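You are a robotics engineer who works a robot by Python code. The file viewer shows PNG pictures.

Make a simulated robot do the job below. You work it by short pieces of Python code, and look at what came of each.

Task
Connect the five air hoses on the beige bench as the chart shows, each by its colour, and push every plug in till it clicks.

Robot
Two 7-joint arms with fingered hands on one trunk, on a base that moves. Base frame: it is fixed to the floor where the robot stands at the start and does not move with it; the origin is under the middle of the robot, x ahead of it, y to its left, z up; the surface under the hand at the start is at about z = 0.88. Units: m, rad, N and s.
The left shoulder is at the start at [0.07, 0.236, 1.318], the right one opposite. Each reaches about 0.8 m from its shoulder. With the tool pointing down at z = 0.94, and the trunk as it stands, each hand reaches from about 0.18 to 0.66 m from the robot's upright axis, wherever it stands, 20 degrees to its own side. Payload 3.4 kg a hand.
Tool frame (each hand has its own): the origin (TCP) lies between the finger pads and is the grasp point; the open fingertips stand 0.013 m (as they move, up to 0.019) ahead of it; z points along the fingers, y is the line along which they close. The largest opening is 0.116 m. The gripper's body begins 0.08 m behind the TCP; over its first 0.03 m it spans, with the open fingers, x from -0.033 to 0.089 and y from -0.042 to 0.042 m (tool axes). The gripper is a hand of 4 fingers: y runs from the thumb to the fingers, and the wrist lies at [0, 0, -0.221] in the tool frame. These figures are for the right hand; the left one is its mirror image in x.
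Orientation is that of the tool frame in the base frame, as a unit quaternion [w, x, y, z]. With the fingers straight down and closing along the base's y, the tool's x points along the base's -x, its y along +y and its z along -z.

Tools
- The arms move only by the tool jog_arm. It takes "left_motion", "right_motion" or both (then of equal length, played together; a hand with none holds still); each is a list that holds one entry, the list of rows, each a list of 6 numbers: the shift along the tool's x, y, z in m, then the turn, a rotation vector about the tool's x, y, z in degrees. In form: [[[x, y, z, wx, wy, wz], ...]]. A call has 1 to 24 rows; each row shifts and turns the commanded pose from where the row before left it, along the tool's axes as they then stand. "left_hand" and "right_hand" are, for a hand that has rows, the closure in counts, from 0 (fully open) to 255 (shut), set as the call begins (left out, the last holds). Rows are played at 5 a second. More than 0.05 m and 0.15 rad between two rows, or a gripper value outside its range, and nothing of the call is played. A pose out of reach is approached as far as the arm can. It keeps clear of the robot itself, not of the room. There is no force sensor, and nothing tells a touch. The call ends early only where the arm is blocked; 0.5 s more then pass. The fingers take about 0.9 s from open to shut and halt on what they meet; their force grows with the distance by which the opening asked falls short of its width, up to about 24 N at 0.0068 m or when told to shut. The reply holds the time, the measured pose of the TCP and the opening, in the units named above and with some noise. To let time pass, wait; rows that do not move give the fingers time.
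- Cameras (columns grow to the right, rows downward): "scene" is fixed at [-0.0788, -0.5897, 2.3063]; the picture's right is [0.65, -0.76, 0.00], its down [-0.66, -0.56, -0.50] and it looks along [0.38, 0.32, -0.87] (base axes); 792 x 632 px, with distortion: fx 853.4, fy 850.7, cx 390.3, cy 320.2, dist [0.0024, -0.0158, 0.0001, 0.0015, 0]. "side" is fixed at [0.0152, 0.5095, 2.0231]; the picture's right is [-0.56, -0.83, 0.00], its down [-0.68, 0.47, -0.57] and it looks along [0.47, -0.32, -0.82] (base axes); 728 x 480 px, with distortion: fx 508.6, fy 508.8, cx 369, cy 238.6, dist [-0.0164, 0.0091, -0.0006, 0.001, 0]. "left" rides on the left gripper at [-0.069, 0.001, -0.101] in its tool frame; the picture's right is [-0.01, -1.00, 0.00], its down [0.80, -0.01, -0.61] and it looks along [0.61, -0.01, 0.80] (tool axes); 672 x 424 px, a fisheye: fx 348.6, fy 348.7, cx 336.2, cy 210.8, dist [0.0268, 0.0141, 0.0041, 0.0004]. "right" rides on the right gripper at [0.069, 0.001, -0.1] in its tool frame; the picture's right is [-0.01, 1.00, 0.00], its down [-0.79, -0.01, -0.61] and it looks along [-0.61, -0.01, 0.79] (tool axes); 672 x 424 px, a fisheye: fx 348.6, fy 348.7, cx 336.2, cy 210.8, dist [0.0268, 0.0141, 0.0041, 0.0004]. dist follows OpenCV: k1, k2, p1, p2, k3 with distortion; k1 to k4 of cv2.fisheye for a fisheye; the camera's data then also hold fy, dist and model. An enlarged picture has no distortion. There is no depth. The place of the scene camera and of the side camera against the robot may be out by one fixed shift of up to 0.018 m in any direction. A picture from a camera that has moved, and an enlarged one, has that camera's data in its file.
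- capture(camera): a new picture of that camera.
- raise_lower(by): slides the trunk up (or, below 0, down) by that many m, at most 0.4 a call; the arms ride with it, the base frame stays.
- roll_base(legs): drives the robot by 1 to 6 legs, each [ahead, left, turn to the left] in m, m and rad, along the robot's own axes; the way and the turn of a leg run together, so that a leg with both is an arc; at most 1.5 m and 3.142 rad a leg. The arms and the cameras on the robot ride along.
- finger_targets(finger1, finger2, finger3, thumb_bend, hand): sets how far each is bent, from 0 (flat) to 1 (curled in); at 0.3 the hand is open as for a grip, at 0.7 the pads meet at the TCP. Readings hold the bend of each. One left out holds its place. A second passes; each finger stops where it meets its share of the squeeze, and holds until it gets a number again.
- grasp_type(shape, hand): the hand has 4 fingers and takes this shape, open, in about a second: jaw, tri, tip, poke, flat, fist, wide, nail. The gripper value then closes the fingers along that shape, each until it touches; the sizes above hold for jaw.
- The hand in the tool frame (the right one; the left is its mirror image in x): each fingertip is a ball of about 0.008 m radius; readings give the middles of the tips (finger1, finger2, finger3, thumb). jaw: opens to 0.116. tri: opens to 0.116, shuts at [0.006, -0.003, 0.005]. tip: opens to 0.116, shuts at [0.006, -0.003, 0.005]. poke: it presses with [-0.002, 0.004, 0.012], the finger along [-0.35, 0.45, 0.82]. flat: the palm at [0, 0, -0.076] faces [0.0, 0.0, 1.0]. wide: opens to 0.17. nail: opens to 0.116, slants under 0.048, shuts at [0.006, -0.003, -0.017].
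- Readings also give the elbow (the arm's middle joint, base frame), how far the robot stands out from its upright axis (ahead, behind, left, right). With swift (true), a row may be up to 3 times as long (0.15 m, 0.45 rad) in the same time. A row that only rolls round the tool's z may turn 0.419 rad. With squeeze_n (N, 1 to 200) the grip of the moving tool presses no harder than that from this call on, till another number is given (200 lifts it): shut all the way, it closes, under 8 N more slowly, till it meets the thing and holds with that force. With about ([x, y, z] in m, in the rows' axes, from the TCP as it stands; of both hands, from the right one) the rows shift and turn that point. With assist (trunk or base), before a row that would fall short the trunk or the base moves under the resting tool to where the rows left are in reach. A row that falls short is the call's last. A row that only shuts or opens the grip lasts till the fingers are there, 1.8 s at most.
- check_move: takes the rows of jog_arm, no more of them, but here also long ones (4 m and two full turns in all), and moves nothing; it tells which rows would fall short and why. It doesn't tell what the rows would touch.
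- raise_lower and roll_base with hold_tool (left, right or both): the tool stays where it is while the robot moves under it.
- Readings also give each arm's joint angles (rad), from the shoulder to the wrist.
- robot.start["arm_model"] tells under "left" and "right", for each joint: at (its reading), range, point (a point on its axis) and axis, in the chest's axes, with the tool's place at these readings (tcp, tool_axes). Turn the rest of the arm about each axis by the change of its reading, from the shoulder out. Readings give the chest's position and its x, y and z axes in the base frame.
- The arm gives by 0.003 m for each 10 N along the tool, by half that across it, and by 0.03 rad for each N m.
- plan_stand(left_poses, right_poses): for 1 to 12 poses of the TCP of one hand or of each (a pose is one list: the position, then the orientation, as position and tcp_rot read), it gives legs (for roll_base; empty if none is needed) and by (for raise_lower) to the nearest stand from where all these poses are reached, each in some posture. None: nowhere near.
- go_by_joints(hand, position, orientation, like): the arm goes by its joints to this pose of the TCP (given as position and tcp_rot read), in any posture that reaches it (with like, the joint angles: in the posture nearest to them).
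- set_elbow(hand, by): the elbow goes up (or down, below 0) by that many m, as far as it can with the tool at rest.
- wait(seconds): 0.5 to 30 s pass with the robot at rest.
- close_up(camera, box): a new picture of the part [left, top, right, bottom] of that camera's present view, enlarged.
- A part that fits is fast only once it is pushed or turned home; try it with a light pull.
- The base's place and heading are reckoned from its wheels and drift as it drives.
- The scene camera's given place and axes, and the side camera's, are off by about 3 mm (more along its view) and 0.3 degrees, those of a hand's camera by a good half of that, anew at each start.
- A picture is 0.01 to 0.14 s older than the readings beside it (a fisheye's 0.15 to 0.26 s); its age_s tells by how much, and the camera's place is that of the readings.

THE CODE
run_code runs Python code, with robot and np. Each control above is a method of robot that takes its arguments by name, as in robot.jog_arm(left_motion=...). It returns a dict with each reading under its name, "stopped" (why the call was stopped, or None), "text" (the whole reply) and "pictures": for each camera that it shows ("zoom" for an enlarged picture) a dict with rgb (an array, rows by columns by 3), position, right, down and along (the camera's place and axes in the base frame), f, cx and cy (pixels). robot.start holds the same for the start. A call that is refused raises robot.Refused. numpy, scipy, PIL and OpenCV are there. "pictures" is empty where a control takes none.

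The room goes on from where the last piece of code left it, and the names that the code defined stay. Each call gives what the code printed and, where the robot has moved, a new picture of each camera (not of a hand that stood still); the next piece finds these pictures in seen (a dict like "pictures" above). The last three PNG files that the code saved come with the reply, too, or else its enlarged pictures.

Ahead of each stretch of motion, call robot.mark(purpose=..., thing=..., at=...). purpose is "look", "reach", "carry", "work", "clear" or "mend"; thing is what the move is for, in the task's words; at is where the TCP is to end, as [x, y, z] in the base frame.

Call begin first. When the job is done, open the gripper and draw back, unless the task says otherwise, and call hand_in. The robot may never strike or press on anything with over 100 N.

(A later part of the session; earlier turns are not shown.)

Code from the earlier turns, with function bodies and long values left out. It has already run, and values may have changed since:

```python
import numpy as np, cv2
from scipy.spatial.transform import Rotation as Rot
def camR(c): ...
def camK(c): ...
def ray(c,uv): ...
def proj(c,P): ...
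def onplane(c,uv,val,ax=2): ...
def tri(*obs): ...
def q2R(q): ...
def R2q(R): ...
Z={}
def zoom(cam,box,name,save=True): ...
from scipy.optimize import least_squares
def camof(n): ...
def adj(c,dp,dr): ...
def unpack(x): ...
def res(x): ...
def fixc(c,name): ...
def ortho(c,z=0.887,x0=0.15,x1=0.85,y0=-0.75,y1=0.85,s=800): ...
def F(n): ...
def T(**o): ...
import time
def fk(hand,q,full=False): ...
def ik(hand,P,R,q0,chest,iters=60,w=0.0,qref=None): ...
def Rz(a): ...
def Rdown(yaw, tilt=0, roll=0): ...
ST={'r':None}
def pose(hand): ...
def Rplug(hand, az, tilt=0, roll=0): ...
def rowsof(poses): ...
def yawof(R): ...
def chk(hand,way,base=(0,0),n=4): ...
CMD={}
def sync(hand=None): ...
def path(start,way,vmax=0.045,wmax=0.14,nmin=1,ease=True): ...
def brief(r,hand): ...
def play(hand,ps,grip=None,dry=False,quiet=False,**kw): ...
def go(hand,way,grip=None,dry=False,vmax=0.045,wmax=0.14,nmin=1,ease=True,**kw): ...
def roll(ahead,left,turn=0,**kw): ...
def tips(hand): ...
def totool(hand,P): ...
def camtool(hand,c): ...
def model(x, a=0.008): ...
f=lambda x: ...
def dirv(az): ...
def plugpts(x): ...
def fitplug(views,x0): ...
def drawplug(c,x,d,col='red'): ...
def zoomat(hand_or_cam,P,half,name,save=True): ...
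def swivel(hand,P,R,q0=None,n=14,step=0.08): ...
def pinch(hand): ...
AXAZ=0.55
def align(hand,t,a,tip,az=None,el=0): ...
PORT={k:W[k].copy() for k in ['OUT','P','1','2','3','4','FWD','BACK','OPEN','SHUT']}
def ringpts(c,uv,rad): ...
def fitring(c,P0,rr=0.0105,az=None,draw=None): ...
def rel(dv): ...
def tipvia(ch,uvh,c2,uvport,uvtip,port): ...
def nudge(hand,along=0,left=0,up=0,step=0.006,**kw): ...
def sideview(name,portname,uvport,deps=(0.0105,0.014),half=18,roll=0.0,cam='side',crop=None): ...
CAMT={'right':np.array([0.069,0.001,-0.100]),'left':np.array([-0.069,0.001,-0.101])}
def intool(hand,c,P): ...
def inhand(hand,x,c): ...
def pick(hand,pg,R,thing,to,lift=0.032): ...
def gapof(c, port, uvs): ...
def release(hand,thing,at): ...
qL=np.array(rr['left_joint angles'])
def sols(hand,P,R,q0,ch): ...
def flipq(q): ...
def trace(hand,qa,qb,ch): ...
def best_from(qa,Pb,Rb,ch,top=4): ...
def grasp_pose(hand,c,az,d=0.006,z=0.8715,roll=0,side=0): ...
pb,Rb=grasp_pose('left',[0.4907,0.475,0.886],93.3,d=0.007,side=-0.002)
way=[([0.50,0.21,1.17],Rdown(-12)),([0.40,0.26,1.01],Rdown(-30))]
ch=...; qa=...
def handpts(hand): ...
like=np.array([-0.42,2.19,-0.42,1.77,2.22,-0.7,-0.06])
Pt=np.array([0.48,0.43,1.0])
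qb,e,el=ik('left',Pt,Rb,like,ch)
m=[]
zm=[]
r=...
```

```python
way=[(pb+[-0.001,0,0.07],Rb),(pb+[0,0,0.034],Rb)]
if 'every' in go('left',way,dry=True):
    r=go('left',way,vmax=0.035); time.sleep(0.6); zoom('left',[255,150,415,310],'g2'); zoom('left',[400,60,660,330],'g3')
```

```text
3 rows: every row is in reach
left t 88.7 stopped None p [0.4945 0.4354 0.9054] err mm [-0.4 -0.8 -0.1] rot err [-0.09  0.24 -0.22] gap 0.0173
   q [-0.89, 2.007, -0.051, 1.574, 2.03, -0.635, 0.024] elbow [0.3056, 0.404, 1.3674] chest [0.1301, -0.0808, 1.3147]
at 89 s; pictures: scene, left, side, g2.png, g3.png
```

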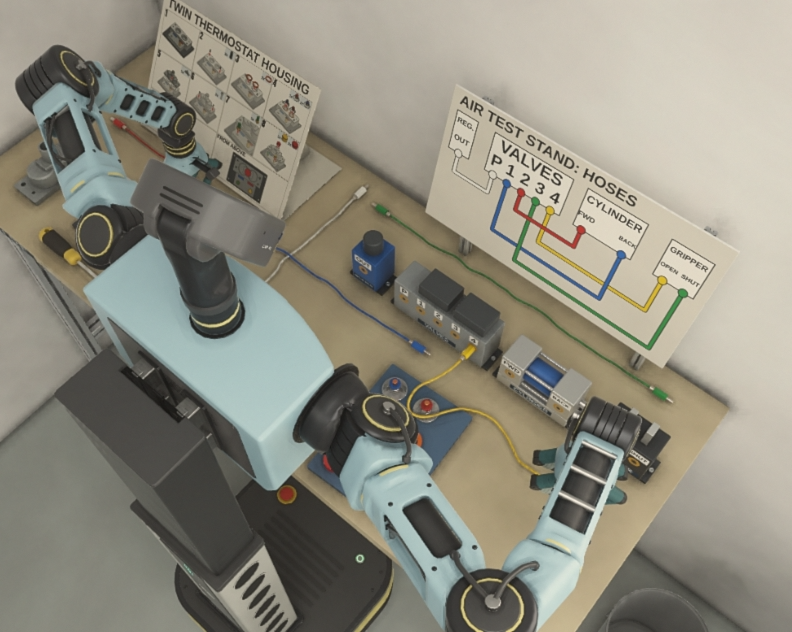

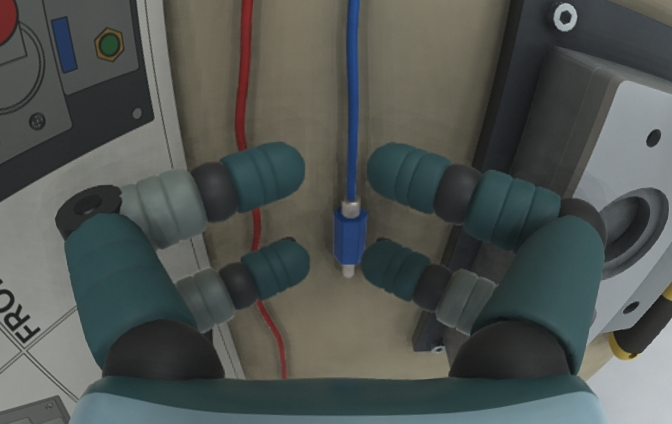

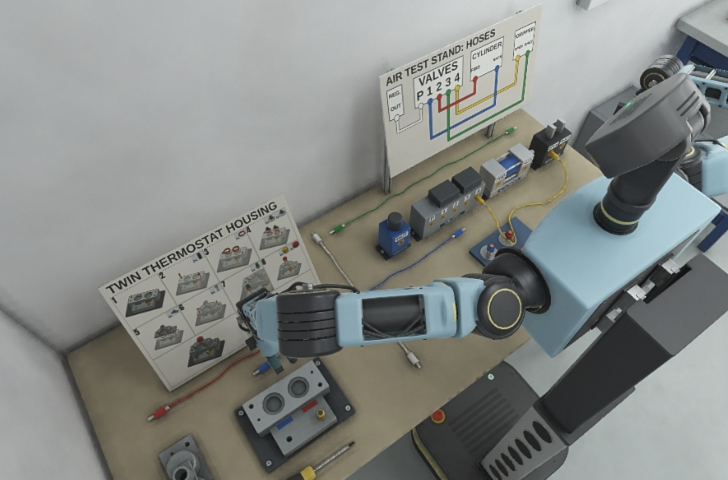

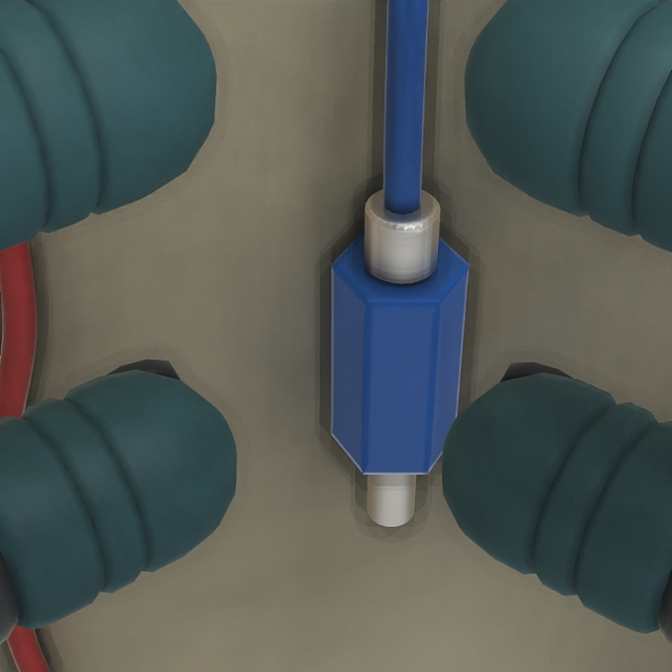

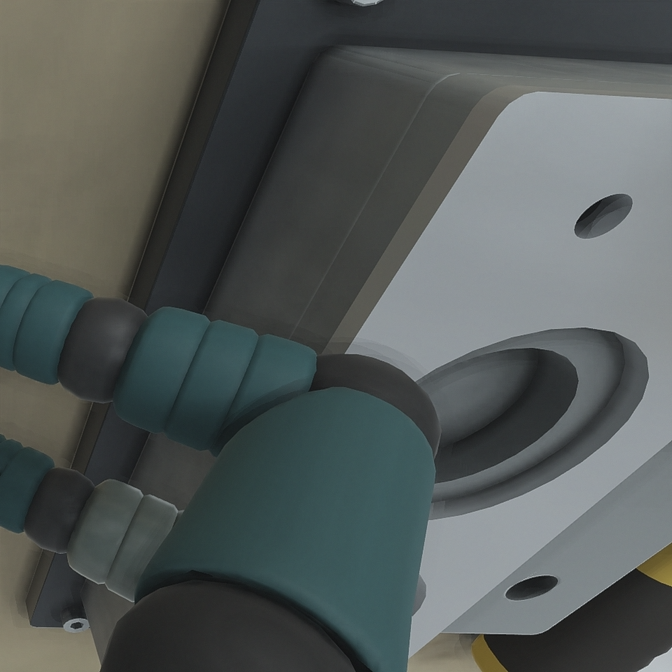

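```python
c=Z['g2']
xg=fitplug([(c,{'rl':(331,267),'rr':(469,265),'rtl':(366,304),'rtr':(436,303),'fl':(332,433),'ftl':(363,474),'ftr':(427,473)})],np.array([0.49,0.475,0.886,1.6,0,0]))
print('size',intool('left',c,xg[:3]),'plane',intool('left',c,onplane(c,proj(c,xg[:3]),0.886)))
print('hose',[intool('left',c,onplane(c,uv,0.8845)) for uv in [(402,200),(407,10)]])
def balls(hand,c,uvs):
    for uv in uvs:
        o,d_=ray(c,uv); d_=d_@pose(hand)[1]; x=pinch(hand)[0]; print('ball edge',CAMT[hand]+d_*(x-CAMT[hand][0])/d_[0])
balls('left',c,[(236,470),(443,470)])
print('housing',[intool('left',Z['g3'],onplane(Z['g3'],uv,0.931)) for uv in [(505,100),(360,330)]],[intool('left',Z['g3'],onplane(Z['g3'],uv,0.8895)) for uv in [(305,65),(210,295)]])
print('plate',[intool('left',Z['g3'],onplane(Z['g3'],uv,0.8895)) for uv in [(255,10),(150,290)]])
```

```text
plug [0.4858 0.4733 0.8849] ypr [93.6788  0.7414  0.0769] res 1.4
size [ 0.0386 -0.0064  0.0204] plane [ 0.0376 -0.0063  0.0193]
hose [array([ 0.0172, -0.0062,  0.0208]), array([-0.0053, -0.0059,  0.0208])]
ball edge [ 0.019   0.0092 -0.0168]
ball edge [ 0.019  -0.0086 -0.0166]
housing [array([-0.0543, -0.0731, -0.0253]), array([-0.0213, -0.0722, -0.0253])] [array([-0.0517, -0.0737,  0.0162]), array([-0.0043, -0.0728,  0.0161])]
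plate [array([-0.06  , -0.0612,  0.0162]), array([-0.0055, -0.0585,  0.0161])]
at 89 s; pictures: none, as the robot has not moved
```

```python
def pick(hand,pg,R,thing,to,lift=0.032):
    r=go(hand,[(pg+[0,0,0.012],R),(pg,R)],vmax=0.012,ease=False)
    r=robot.jog_arm(**{hand+'_motion':[[[0,0,0,0,0,0]]],hand+'_hand':255},squeeze_n=5); ST['r']=r; print('shut',r[hand+'_fingertips'])
    robot.mark(purpose='carry',thing=thing,at=[float(v) for v in to])
    r=go(hand,[(pg+[0,0,lift],R)],vmax=0.008,ease=False); print(r[hand+'_fingertips'])
    time.sleep(0.6); return zoom(hand,[255,200,415,360],'g3')
p,R=CMD['left']; pg=p+R@np.array([-0.0005,-0.0022,0]); pg[2]=0.8712
c=pick('left',pg,R,'blue hose, left plug to VALVES 1',[0.488,-0.114,0.926])
```

```text
left t 90.0 stopped None p [0.4939 0.4358 0.8723] err mm [1.1 0.2 1.1] rot err [-0.08  0.08 -0.22] gap 0.0173
   q [-1.122, 2.012, 0.099, 1.492, 2.053, -0.574, 0.003] elbow [0.3169, 0.4039, 1.3395] chest [0.1299, -0.0812, 1.3148]
shut [[-0.019, 0.0091, -0.0175], [0.0192, 0.0076, -0.0174], [0.0193, -0.0081, -0.017], [-0.0192, -0.0053, -0.017]]
left t 92.3 stopped None p [0.4921 0.4363 0.9017] err mm [-0.7  0.7 -1.5] rot err [-0.08  0.08 -0.22] gap 0.0
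   q [-0.906, 1.998, -0.042, 1.574, 2.018, -0.627, 0.03] elbow [0.3038, 0.4049, 1.3661] chest [0.1314, -0.0814, 1.3157]
[[-0.0194, 0.0093, -0.016], [0.0196, 0.0078, -0.0168], [0.0193, -0.0074, -0.0161], [-0.0187, -0.0053, -0.016]]
at 92 s; pictures: scene, left, side, g3.png
```

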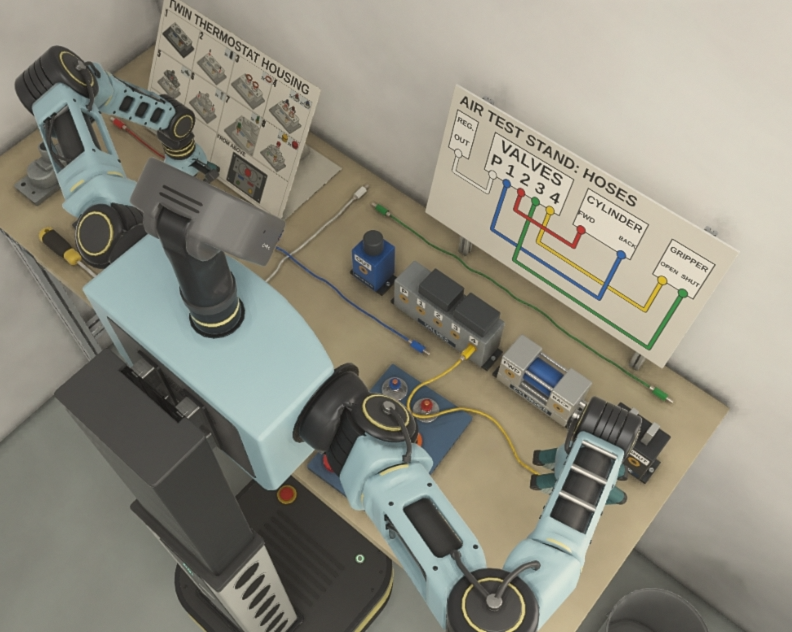

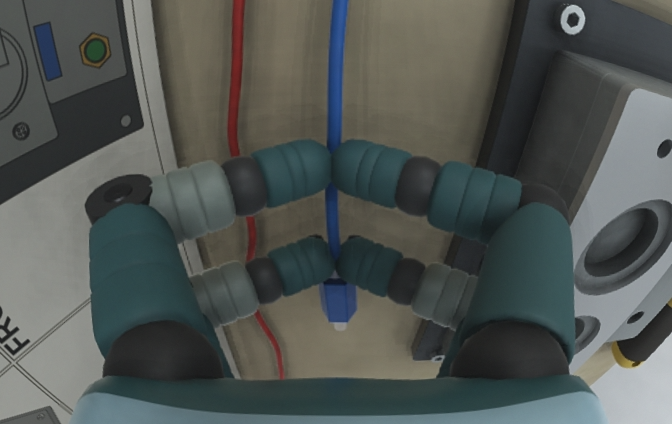

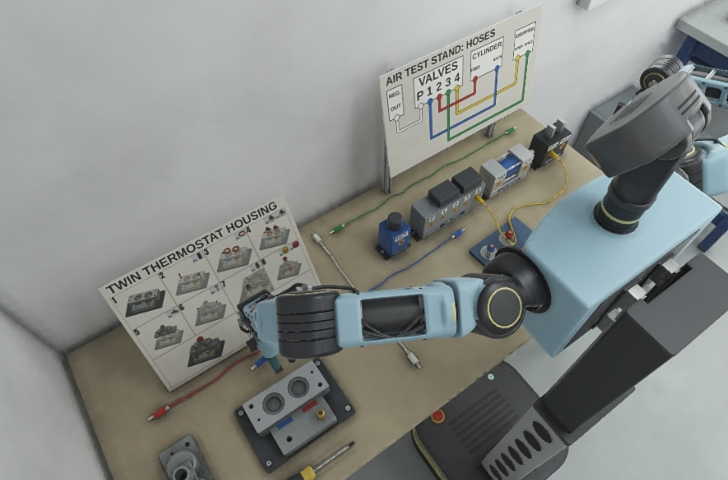

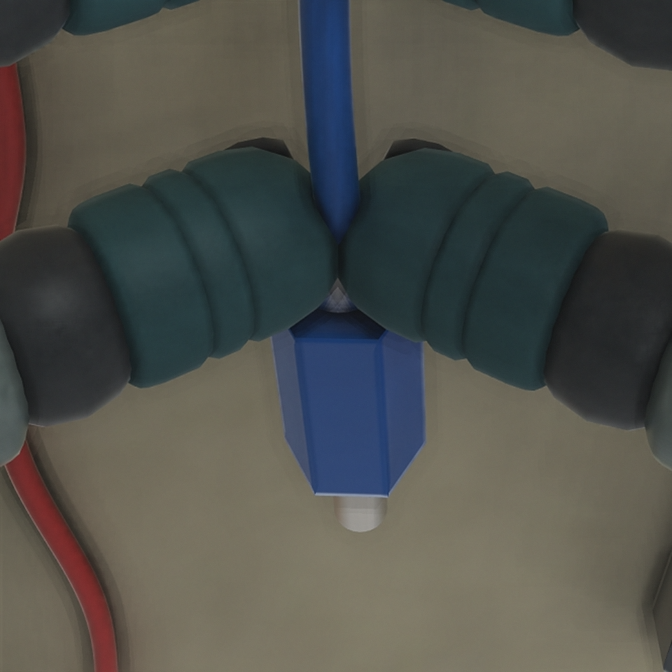

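```python
c=Z['g3']
x4=fitplug([(c,{'rtl':(293,337),'rtr':(380,339),'fl':(286,436),'ftl':(316,493),'ftr':(388,495),'fr':(425,440)})],np.array([0.49,0.475,0.915,1.6,0,0]))
t_,a_=inhand('left',x4,c); print(t_,a_)
for k in ['OUT','P','1','2','3','FWD','BACK','SHUT']: PORT[k][2]=0.9385
pp,RR=align('left',t_,a_,PORT['1']-0.012*dirv(AXAZ))
way1=[([0.48,0.44,0.99],Rplug('left',96)),([0.40,0.47,1.09],Rplug('left',103)),([0.33,0.51,1.14],Rplug('left',107))]
way2=[([0.36,0.28,1.15],Rplug('left',60)),([0.45,-0.03,1.08],Rplug('left',5)),([0.484,-0.112,0.985],RR),(pp,RR)]
ps1=path(CMD['left'],way1,vmax=0.035); ps2=path(ps1[-1],way2,vmax=0.04,wmax=0.12)
t=play('left',ps1+ps2[1:],dry=True)
if 'every' in t:
    r=play('left',ps1); time.sleep(0.5)
```

```text
plug [0.4891 0.4739 0.9152] ypr [96.9091  3.6913  4.0137] res 1.9
[ 0.0653 -0.0024 -0.0113] [ 0.9958 -0.0666  0.0631]
33 rows: left hand would fall short: row 13, 14, 15, 16, 17, 18, 19, 20, 21, 22, 23, 24 (row 13: joint 4 at its end (1 is at the shoulder); short by 0.022 m and 0.07 rad; another posture of the arm reaches the last pose; with assist the robot looks for a place from which the rows are in reach)
at 92 s; pictures: scene, side
```

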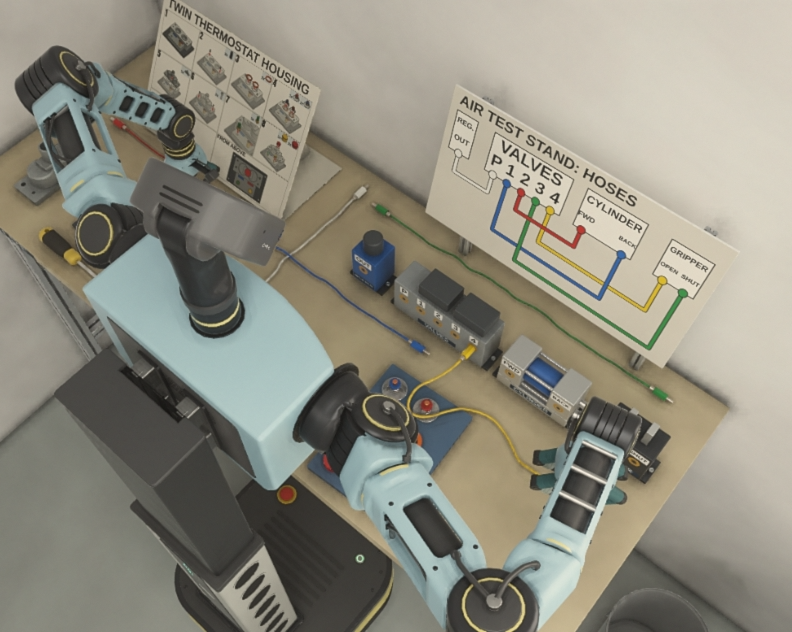

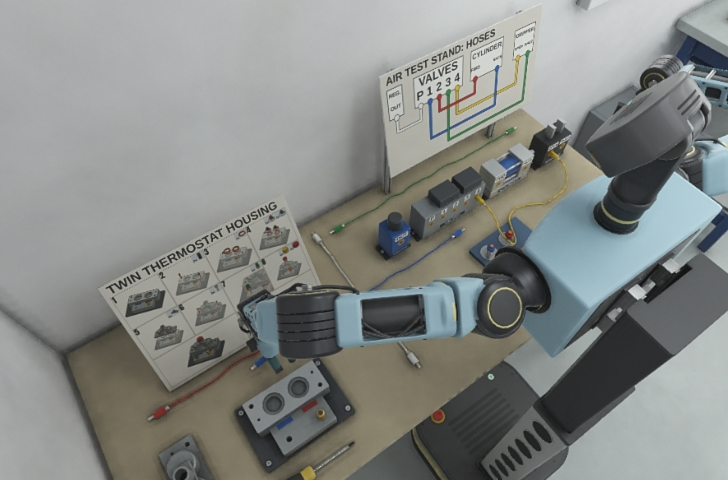

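```python
way1=[([0.48,0.44,0.99],Rplug('left',96)),([0.40,0.48,1.07],Rplug('left',103)),([0.34,0.54,1.10],Rplug('left',107))]
way2=[([0.45,0.33,1.09],Rplug('left',65)),([0.475,0.10,1.07],Rplug('left',25)),([0.48,-0.07,1.03],Rplug('left',2)),([0.485,-0.112,0.975],RR),(pp,RR)]
ps1=path(CMD['left'],way1,vmax=0.035); ps2=path(ps1[-1],way2,vmax=0.04,wmax=0.12)
t=play('left',ps1+ps2[1:],dry=True)
if 'every' in t:
    r=play('left',ps1); time.sleep(0.5)
```

```text
31 rows: left hand would fall short: row 20, 21, 22, 23, 24 (row 20: joint 1, 2 at its end (1 is at the shoulder); short by 0.033 m and 0.07 rad; another posture of the arm reaches the last pose; with assist the robot looks for a place from which the rows are in reach)
at 92 s; pictures: scene, side
```

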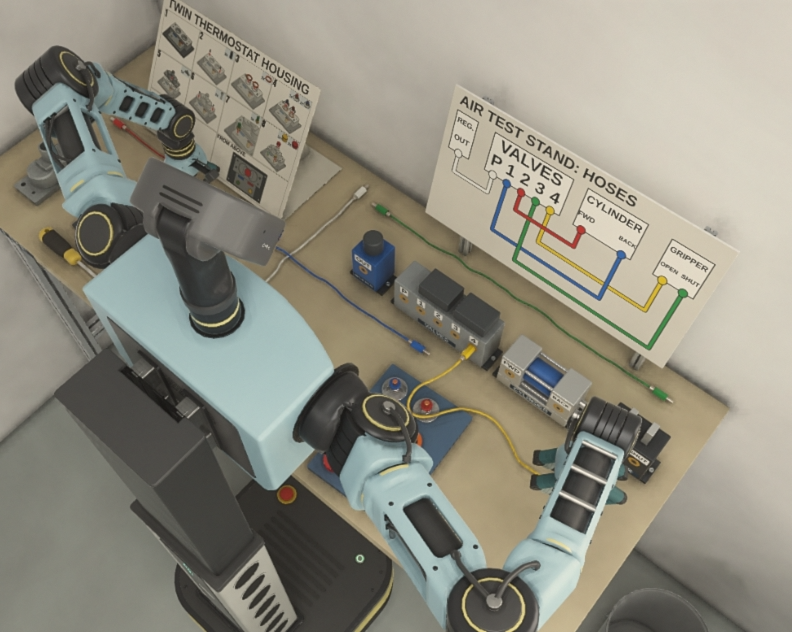

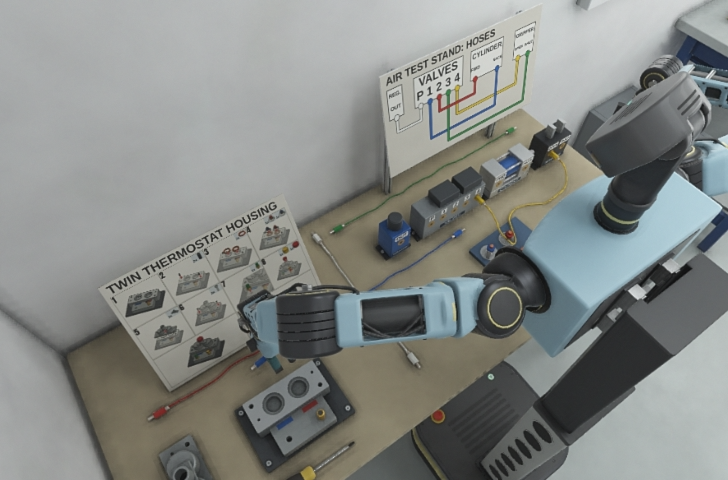

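```python
for P,R in [pose('left'),(np.array(way1[0][0]),way1[0][1]),(np.array(way1[-1][0]),way1[-1][1])]:
    print(P)
    for q,e,el in swivel('left',P,R,n=30)[::4]: print('  ',q.round(2),round(e,4),el)
```

```text
[0.4921 0.4363 0.9017]
   [-1.15  1.72  0.46  1.56  1.66 -0.88  0.12] 0.0002 [0.255 0.423 1.314]
   [-1.15  1.72  0.46  1.56  1.66 -0.88  0.12] 0.0002 [0.255 0.423 1.314]
   [-1.15  1.72  0.46  1.56  1.66 -0.88  0.12] 0.0002 [0.255 0.423 1.314]
   [-1.15  1.72  0.46  1.56  1.66 -0.88  0.12] 0.0002 [0.255 0.423 1.314]
   [-1.15  1.72  0.46  1.56  1.66 -0.88  0.12] 0.0002 [0.255 0.423 1.314]
   [-1.15  1.72  0.46  1.56  1.66 -0.88  0.12] 0.0002 [0.255 0.423 1.314]
   [-1.15  1.72  0.46  1.56  1.66 -0.88  0.12] 0.0002 [0.255 0.423 1.314]
   [-0.95  1.86  0.13  1.56  1.83 -0.75  0.08] 0.0 [0.2791 0.4156 1.3399]
   [-0.95  2.12 -0.12  1.56  2.25 -0.54 -0.1 ] 0.0 [0.3276 0.3889 1.3751]
   [-1.01  2.32 -0.26  1.56  2.74 -0.42 -0.41] 0.0 [0.3647 0.3596 1.389 ]
   [-1.03  2.36 -0.28  1.56  2.86 -0.41 -0.5 ] 0.0 [0.3724 0.3525 1.3904]
   [-1.03  2.36 -0.28  1.56  2.86 -0.41 -0.5 ] 0.0 [0.3724 0.3525 1.3904]
   [-1.03  2.36 -0.28  1.56  2.86 -0.41 -0.5 ] 0.0 [0.3724 0.3525 1.3904]
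   [-1.03  2.36 -0.28  1.56  2.86 -0.41 -0.5 ] 0.0 [0.3724 0.3525 1.3904]
   [-1.03  2.36 -0.28  1.56  2.86 -0.41 -0.5 ] 0.0 [0.3724 0.3525 1.3904]
   [-1.03  2.36 -0.28  1.56  2.86 -0.41 -0.5 ] 0.0 [0.3724 0.3525 1.3904]
[0.48 0.44 0.99]
   [ 2.39  1.81 -2.57  1.75  1.36 -1.42  0.14] 0.0002 [0.1798 0.4234 1.2623]
   [ 2.39  1.81 -2.57  1.74  1.36 -1.42  0.14] 0.0 [0.1799 0.4235 1.2625]
   [ 2.18  1.75 -2.41  1.74  1.42 -1.35  0.16] 0.0 [0.1834 0.4266 1.2805]
   [ 1.7   1.7  -2.01  1.74  1.5  -1.27  0.17] 0.0 [0.1894 0.4288 1.3027]
   [ 1.23  1.68 -1.58  1.74  1.55 -1.22  0.17] 0.0 [0.1941 0.4292 1.3165]
   [ 0.76  1.7  -1.16  1.74  1.6  -1.17  0.17] 0.0 [0.1993 0.4289 1.3298]
   [ 0.28  1.75 -0.75  1.74  1.67 -1.09  0.16] 0.0 [0.2087 0.4269 1.3496]
   [-0.17  1.92 -0.47  1.74  1.87 -0.91  0.12] 0.0 [0.2354 0.4158 1.3917]
   [-0.45  2.19 -0.44  1.74  2.26 -0.67 -0.06] 0.0 [0.2847 0.3842 1.4387]
   [-0.62  2.4  -0.5   1.74  2.72 -0.53 -0.37] 0.0 [0.3286 0.3483 1.4596]
   [-0.65  2.46 -0.52  1.74  2.86 -0.51 -0.48] 0.0 [0.3396 0.3384 1.4622]
   [-0.65  2.46 -0.52  1.74  2.86 -0.51 -0.48] 0.0 [0.3396 0.3384 1.4622]
   [-0.65  2.46 -0.52  1.74  2.86 -0.51 -0.48] 0.0 [0.3396 0.3384 1.4622]
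   [-0.65  2.46 -0.52  1.74  2.86 -0.51 -0.48] 0.0 [0.3396 0.3384 1.4622]
   [-0.65  2.46 -0.52  1.74  2.86 -0.51 -0.48] 0.0 [0.3396 0.3384 1.4622]
   [-0.65  2.46 -0.52  1.74  2.86 -0.51 -0.48] 0.0 [0.3396 0.3384 1.4622]
[0.34 0.54 1.1 ]
   [ 2.39  2.23 -1.88  1.77  1.15 -2.01 -0.18] 0.0 [0.1038 0.3874 1.2038]
   [ 2.39  2.23 -1.88  1.77  1.15 -2.01 -0.18] 0.0 [0.1037 0.3874 1.2039]
   [ 2.39  2.23 -1.88  1.77  1.15 -2.01 -0.18] 0.0 [0.1037 0.3874 1.2039]
   [ 2.34  2.22 -1.87  1.77  1.18 -1.98 -0.17] 0.0 [0.1001 0.3887 1.2098]
   [ 1.86  2.16 -1.68  1.77  1.44 -1.73 -0.1 ] 0.0 [0.0745 0.3972 1.2762]
   [ 1.36  2.16 -1.47  1.77  1.67 -1.48 -0.1 ] 0.0 [0.0717 0.3973 1.3452]
   [ 0.88  2.22 -1.28  1.77  1.92 -1.23 -0.16] 0.0 [0.0919 0.3889 1.4136]
   [ 0.43  2.32 -1.16  1.77  2.25 -0.99 -0.31] 0.0 [0.136  0.3717 1.473 ]
   [ 0.07  2.45 -1.12  1.77  2.65 -0.82 -0.57] 0.0 [0.1946 0.3494 1.5097]
   [-0.07  2.5  -1.13  1.77  2.86 -0.78 -0.71] 0.0 [0.2233 0.3386 1.5183]
   [-0.07  2.5  -1.13  1.77  2.86 -0.78 -0.71] 0.0 [0.2233 0.3386 1.5183]
   [-0.07  2.5  -1.13  1.77  2.86 -0.78 -0.71] 0.0 [0.2233 0.3386 1.5183]
   [-0.07  2.5  -1.13  1.77  2.86 -0.78 -0.71] 0.0 [0.2233 0.3386 1.5183]
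   [-0.07  2.5  -1.13  1.77  2.86 -0.78 -0.71] 0.0 [0.2233 0.3386 1.5183]
   [-0.07  2.5  -1.13  1.77  2.86 -0.78 -0.71] 0.0 [0.2233 0.3386 1.5183]
   [-0.07  2.5  -1.13  1.77  2.86 -0.78 -0.71] 0.0 [0.2233 0.3386 1.5183]
at 92 s; pictures: none, as the robot has not moved
```

```python
r=play('left',ps1)
r=robot.set_elbow(hand='left',by=float(1.30-r['left_elbow'][2])); ST['r']=r; brief(r,'left')
t=play('left',ps2,dry=True); time.sleep(0.5)
```

```text
left t 94.9 stopped None p [0.3388 0.5409 1.0993] err mm [-1.2  0.9 -0.7] rot err [-0.16 -0.02 -0.17] gap 0.0
   q [0.353, 2.358, -1.157, 1.77, 2.339, -0.942, -0.368] elbow [0.1473, 0.3653, 1.483] chest [0.1287, -0.0801, 1.3153]
left t 97.0 stopped None p [0.3384 0.5408 1.0989] err mm [-1.6  0.8 -1.1] rot err [-0.09  0.07 -0.17] gap 0.0
   q [1.641, 2.164, -1.58, 1.775, 1.541, -1.628, -0.098] elbow [0.0695, 0.3978, 1.3052] chest [0.1286, -0.0801, 1.3135]
21 rows: every row is in reach
at 97 s; pictures: scene, left, side
```

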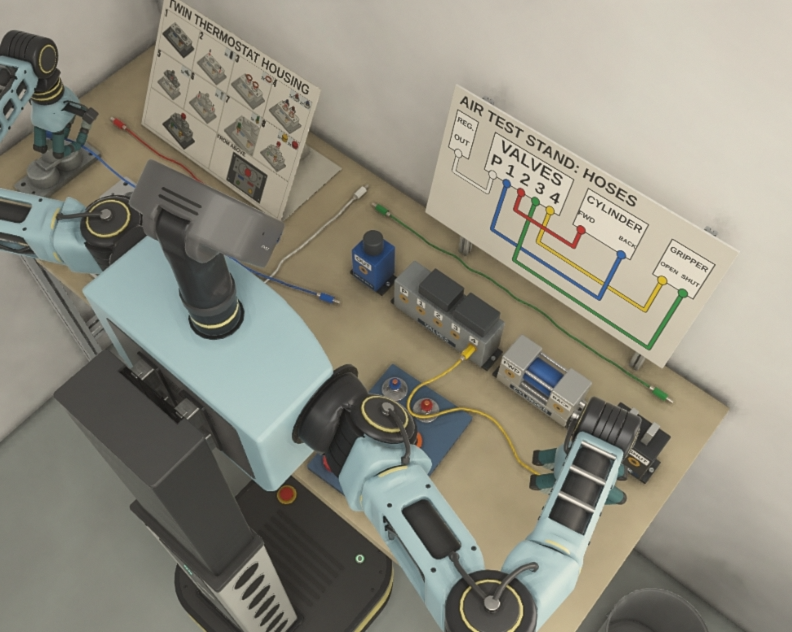

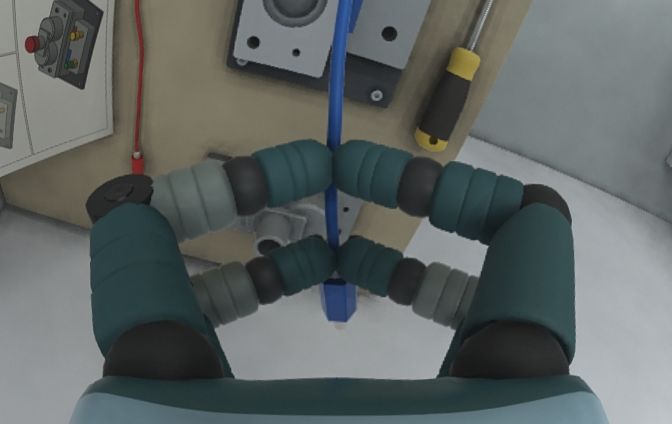

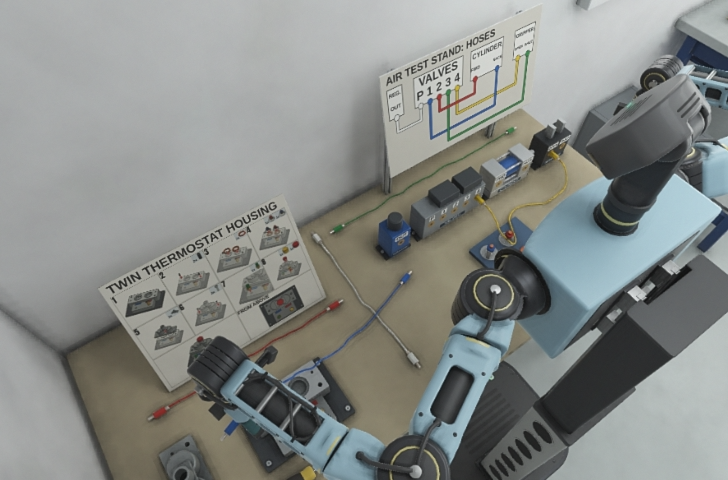

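```python
r=play('left',ps2); print(r['left_fingertips'])
time.sleep(0.7); zoom('left',[255,230,415,390],'g3'); zoomat('scene',PORT['1'],28,'g4'); zoomat('side',PORT['1'],18,'g5')
```

```text
left t 102.5 stopped None p [ 0.4898 -0.1125  0.9233] err mm [ 0.5 -0.5  0.2] rot err [-0.01  0.3   0.17] gap 0.0
   q [1.335, 0.18, -1.878, 1.726, 1.211, -1.276, 0.019] elbow [0.4616, 0.1794, 1.2383] chest [0.1306, -0.0827, 1.3143]
[[-0.018, 0.0083, -0.0162], [0.0188, 0.0074, -0.0161], [0.0193, -0.0074, -0.0161], [-0.019, -0.005, -0.0162]]
at 103 s; pictures: scene, left, side, g3.png, g4.png, g5.png
```

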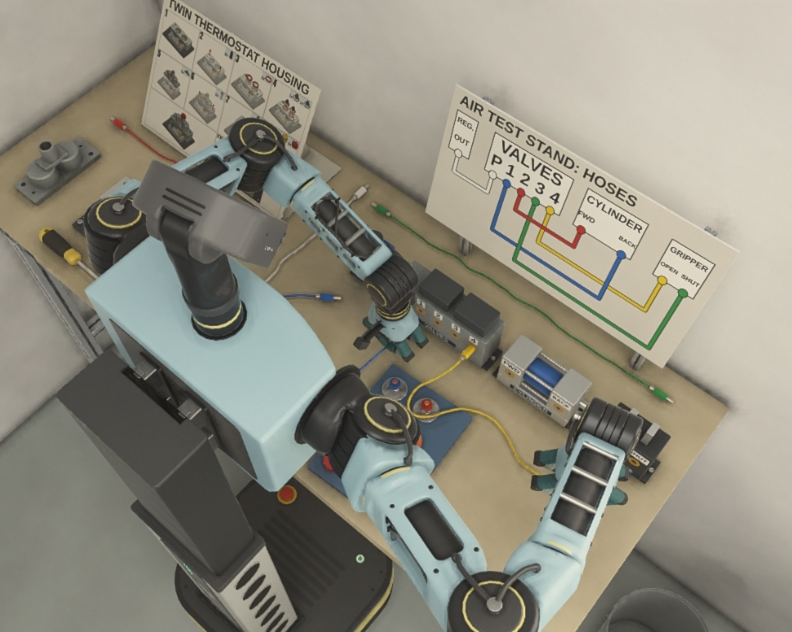

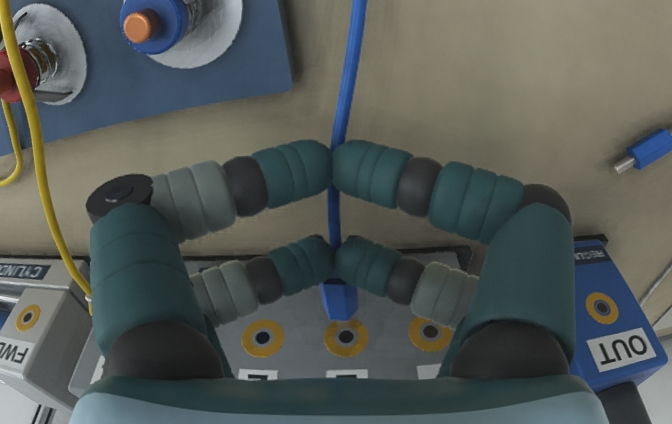

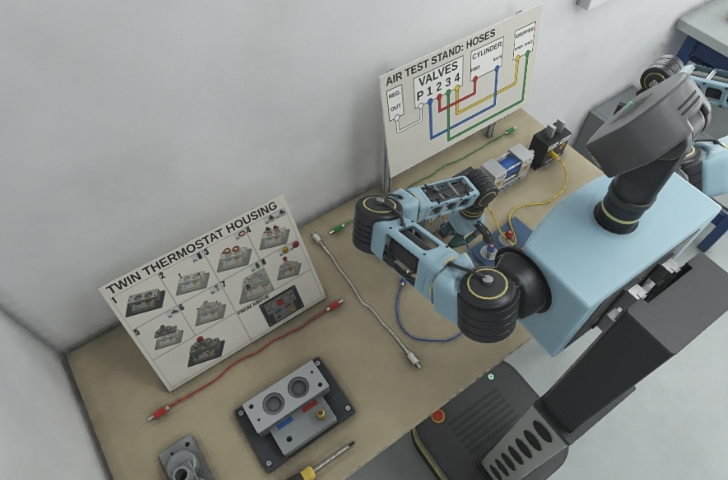

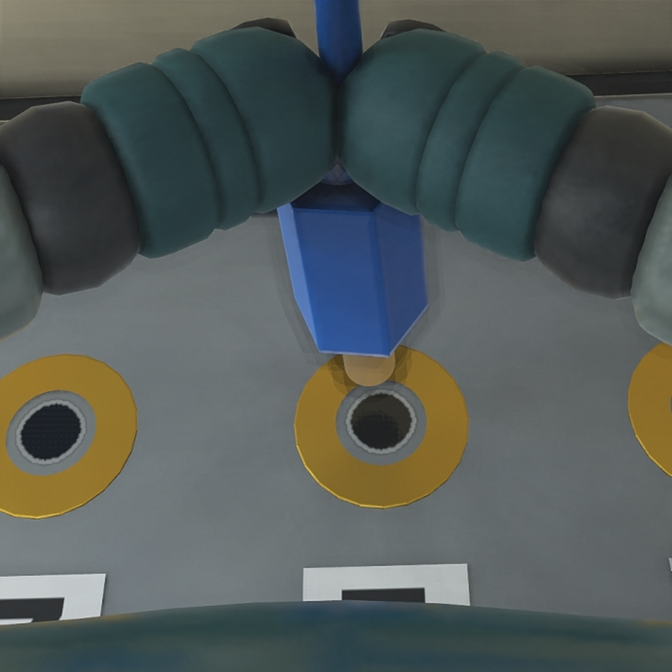

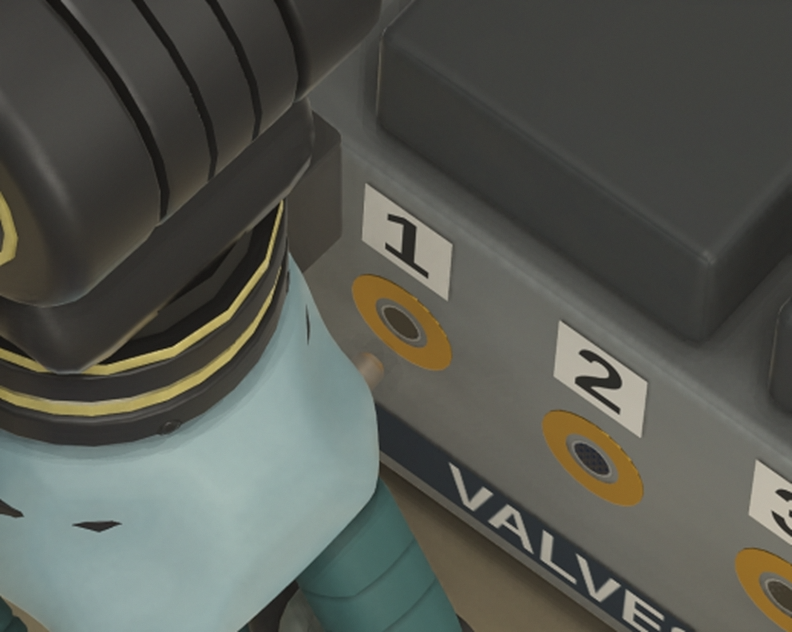

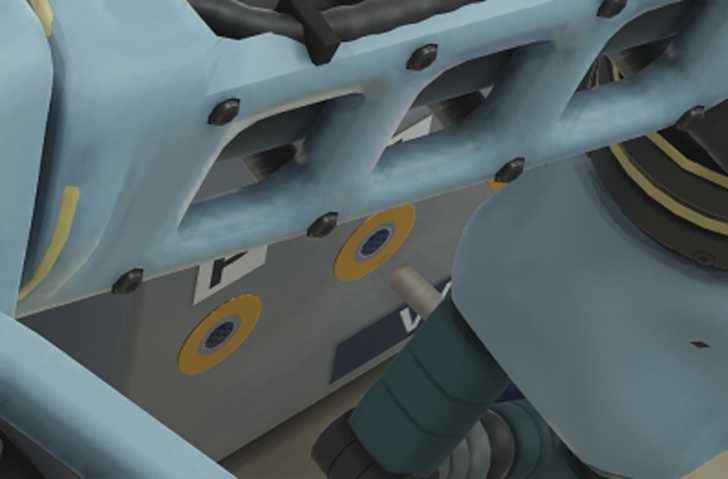

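```python
c=Z['g3']; port=fitring(c,onplane(c,(381,423),0.5658,0))
p_,R_=pose('left'); x0=np.r_[p_+R_@(t_-0.027*a_),0,0,0]
x5=fitplug([(c,{'rtl':(292,208),'rtr':(375,212),'fl':(291,289),'ftl':(319,350),'ftr':(389,356),'fr':(427,305)})],x0)
print('hand only',rel(plugpts(x5)['tip']-port), inhand('left',x5,c))
tp1=tipvia(c,(368.5,361),fixc(Z['g5'],'side'),(375,242),(402,277),port)
tp2=tipvia(c,(368.5,361),fixc(Z['g4'],'scene'),(402,322),(373,363),port)
```

```text
ring [ 0.5642 -0.1117  0.9399] inl 80 / 90 uv [380.622  421.3064]
plug [ 0.526  -0.1136  0.9399] ypr [1.5255 2.7854 8.2709] res 2.5
hand only [-11.3  -1.1  -1.3] (array([ 0.0625, -0.0035, -0.0118]), array([ 0.9911, -0.0804,  0.1063]))
tip-port (along,left,up) mm [-8.  -1.  -3.4] [0.0002, 0.0002]
tip-port (along,left,up) mm [-7.9 -0.7 -3.1] [0.0005, 0.0005]
at 103 s; pictures: none, as the robot has not moved
```

```python
def adjust(hand,x,tipW,along,left,up,fac=1.0,step=0.006,**kw):
    """turn about the tip so that the plug points along the port, and shift it"""
    P=plugpts(x); v=(P['tip']-P['c'])/0.027; n=dirv(AXAZ); ax=np.cross(v,n); dR=Rot.from_rotvec(ax*fac).as_matrix()
    p,R=CMD[hand]; tc=p+(tipW-pose(hand)[0]); dv=(along*n+left*np.cross([0,0,1],n)+np.array([0,0,up]))*1e-3
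    r=go(hand,[(tc+dv+dR@(p-tc),dR@R)],vmax=step,ease=False,nmin=2,**kw); time.sleep(0.6); return r
def fitplug2(c,pts,tip,x0):
    f=lambda x:np.r_[np.concatenate([proj(c,plugpts(x)[k])-v for k,v in pts.items()]),(plugpts(x)['tip']-tip)*3e3]
    s=least_squares(f,x0,x_scale=0.001); print('plug',s.x[:3],'ypr',np.degrees(s.x[3:6]),'res',np.abs(s.fun).max().round(1)); return s.x
tp=(tp1+tp2)/2
x5=fitplug2(c,{'rtl':(292,208),'rtr':(375,212),'fl':(291,289),'ftl':(319,350),'ftr':(389,356),'fr':(427,305)},tp,x5)
e=rel(tp-port); r=adjust('left',x5,tp,-e[0]-2.5,-e[1],-e[2],fac=0.8)
zoom('left',[255,230,415,390],'g3'); zoomat('scene',PORT['1'],28,'g4'); zoomat('side',PORT['1'],18,'g5')
```

```text
plug [ 0.5289 -0.1137  0.9378] ypr [1.6542 2.1266 8.3374] res 3.4
left t 103.4 stopped None p [ 0.4965 -0.1105  0.9237] err mm [ 1.3 -0.4 -0.7] rot err [-0.05  0.16  0.02] gap 0.0
   q [1.344, 0.187, -1.885, 1.738, 1.182, -1.269, 0.017] elbow [0.4637, 0.1802, 1.2455] chest [0.1306, -0.0826, 1.3143]
at 103 s; pictures: scene, left, side, g3.png, g4.png, g5.png
```

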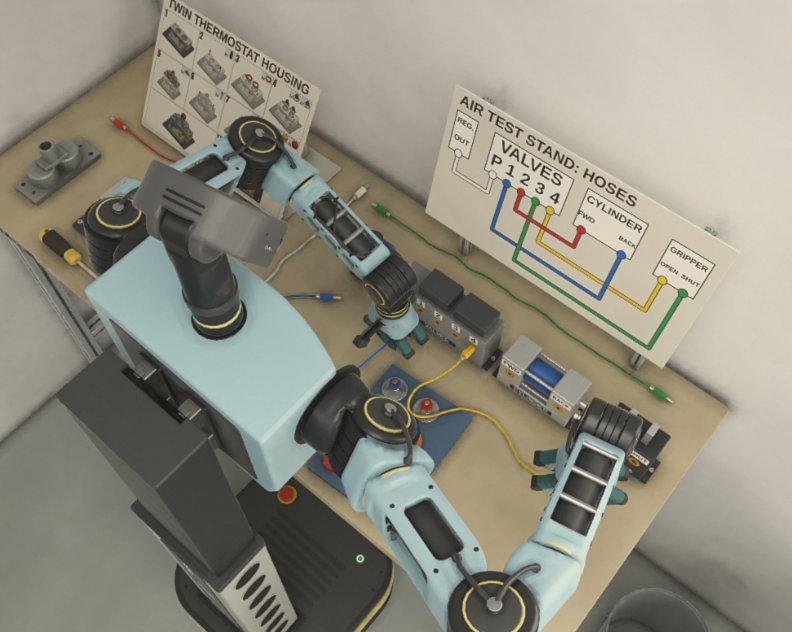

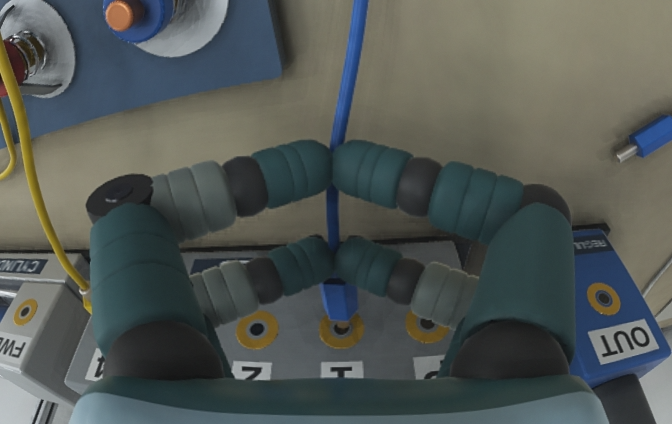

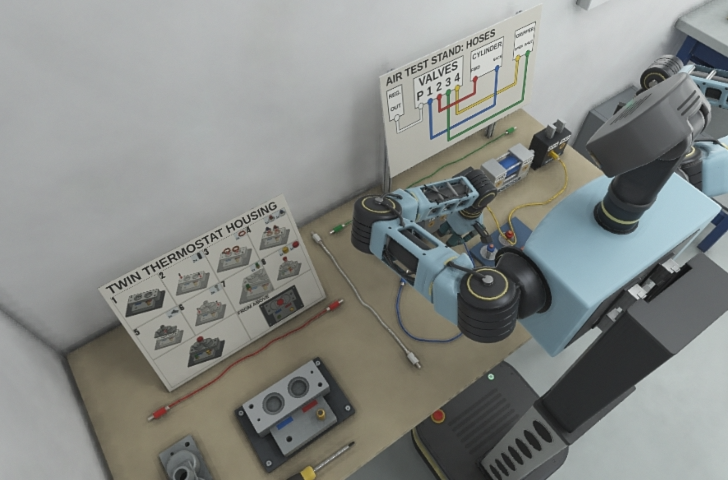

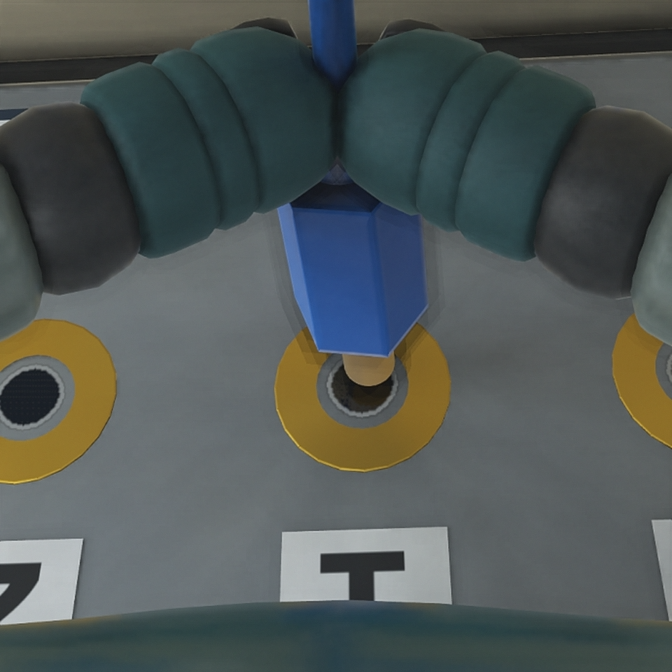

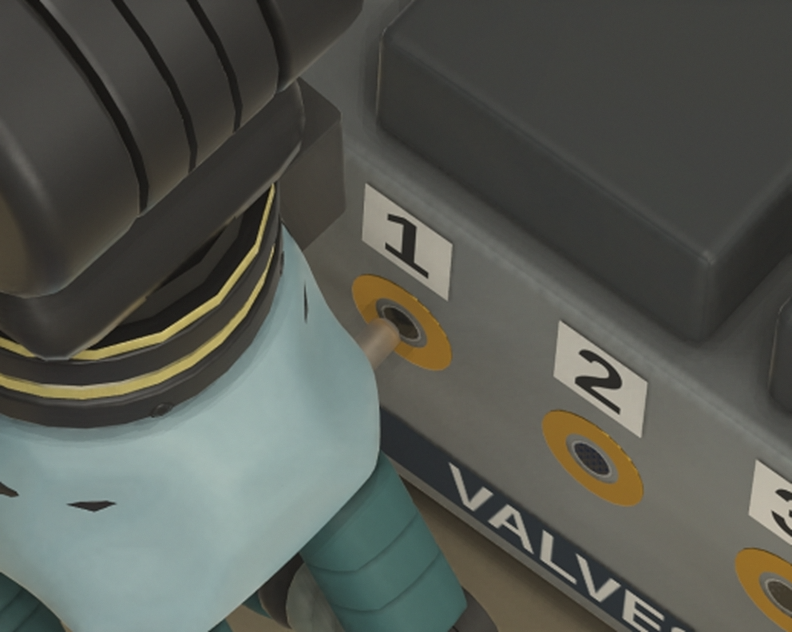

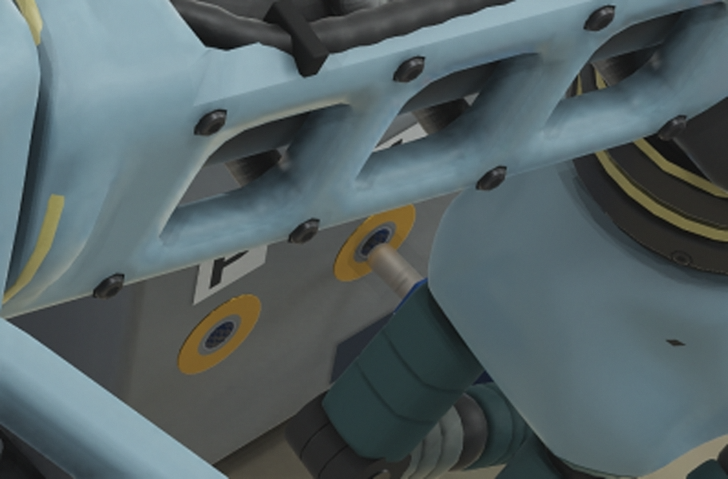

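```python
c=Z['g3']; port=fitring(c,onplane(c,(362,386),0.565,0))
tp1=tipvia(c,(368.5,361),fixc(Z['g5'],'side'),(375,242),(380,254),port)
tp2=tipvia(c,(368.5,361),fixc(Z['g4'],'scene'),(402,322),(388,330),port)
e=rel((tp1+tp2)/2-port)
def enter(hand,e,thing,depth=8):
    robot.mark(purpose='work',thing=thing,at=(CMD[hand][0]+(14-e[0])*1e-3*dirv(AXAZ)).tolist())
    p,R=CMD[hand]; n=dirv(AXAZ); lat=-(e[1]*np.cross([0,0,1],n)+np.array([0,0,e[2]]))*1e-3
    ps=[(p,R),(p+lat+n*max(-e[0]-1.5,0)*1e-3,R)]+[(p+lat+n*(s-e[0])*1e-3,R) for s in np.linspace(1,depth,4)]
    r=play(hand,ps); time.sleep(0.5); return r
if np.hypot(e[1],e[2])<2.2:
    r=enter('left',e*[1,1,0.8],'push blue plug into VALVES 1')
    c=zoom('left',[255,230,415,390],'g3'); zoomat('scene',PORT['1'],28,'g4')
```

```text
ring [ 0.5639 -0.1129  0.9393] inl 68 / 68 uv [361.7455 384.3786]
tip-port (along,left,up) mm [-2.4  0.7 -1.4] [0.0004, 0.0004]
tip-port (along,left,up) mm [-2.   1.2 -1.8] [0.0002, 0.0002]
left t 105.1 stopped None p [ 0.5049 -0.1118  0.9252] err mm [-0.6 -0.8 -0.5] rot err [-0.05  0.05  0.02] gap 0.0
   q [1.353, 0.178, -1.89, 1.7, 1.199, -1.253, -0.014] elbow [0.4627, 0.1795, 1.2498] chest [0.13, -0.0819, 1.317]
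at 105 s; pictures: scene, left, side, g3.png, g4.png
```

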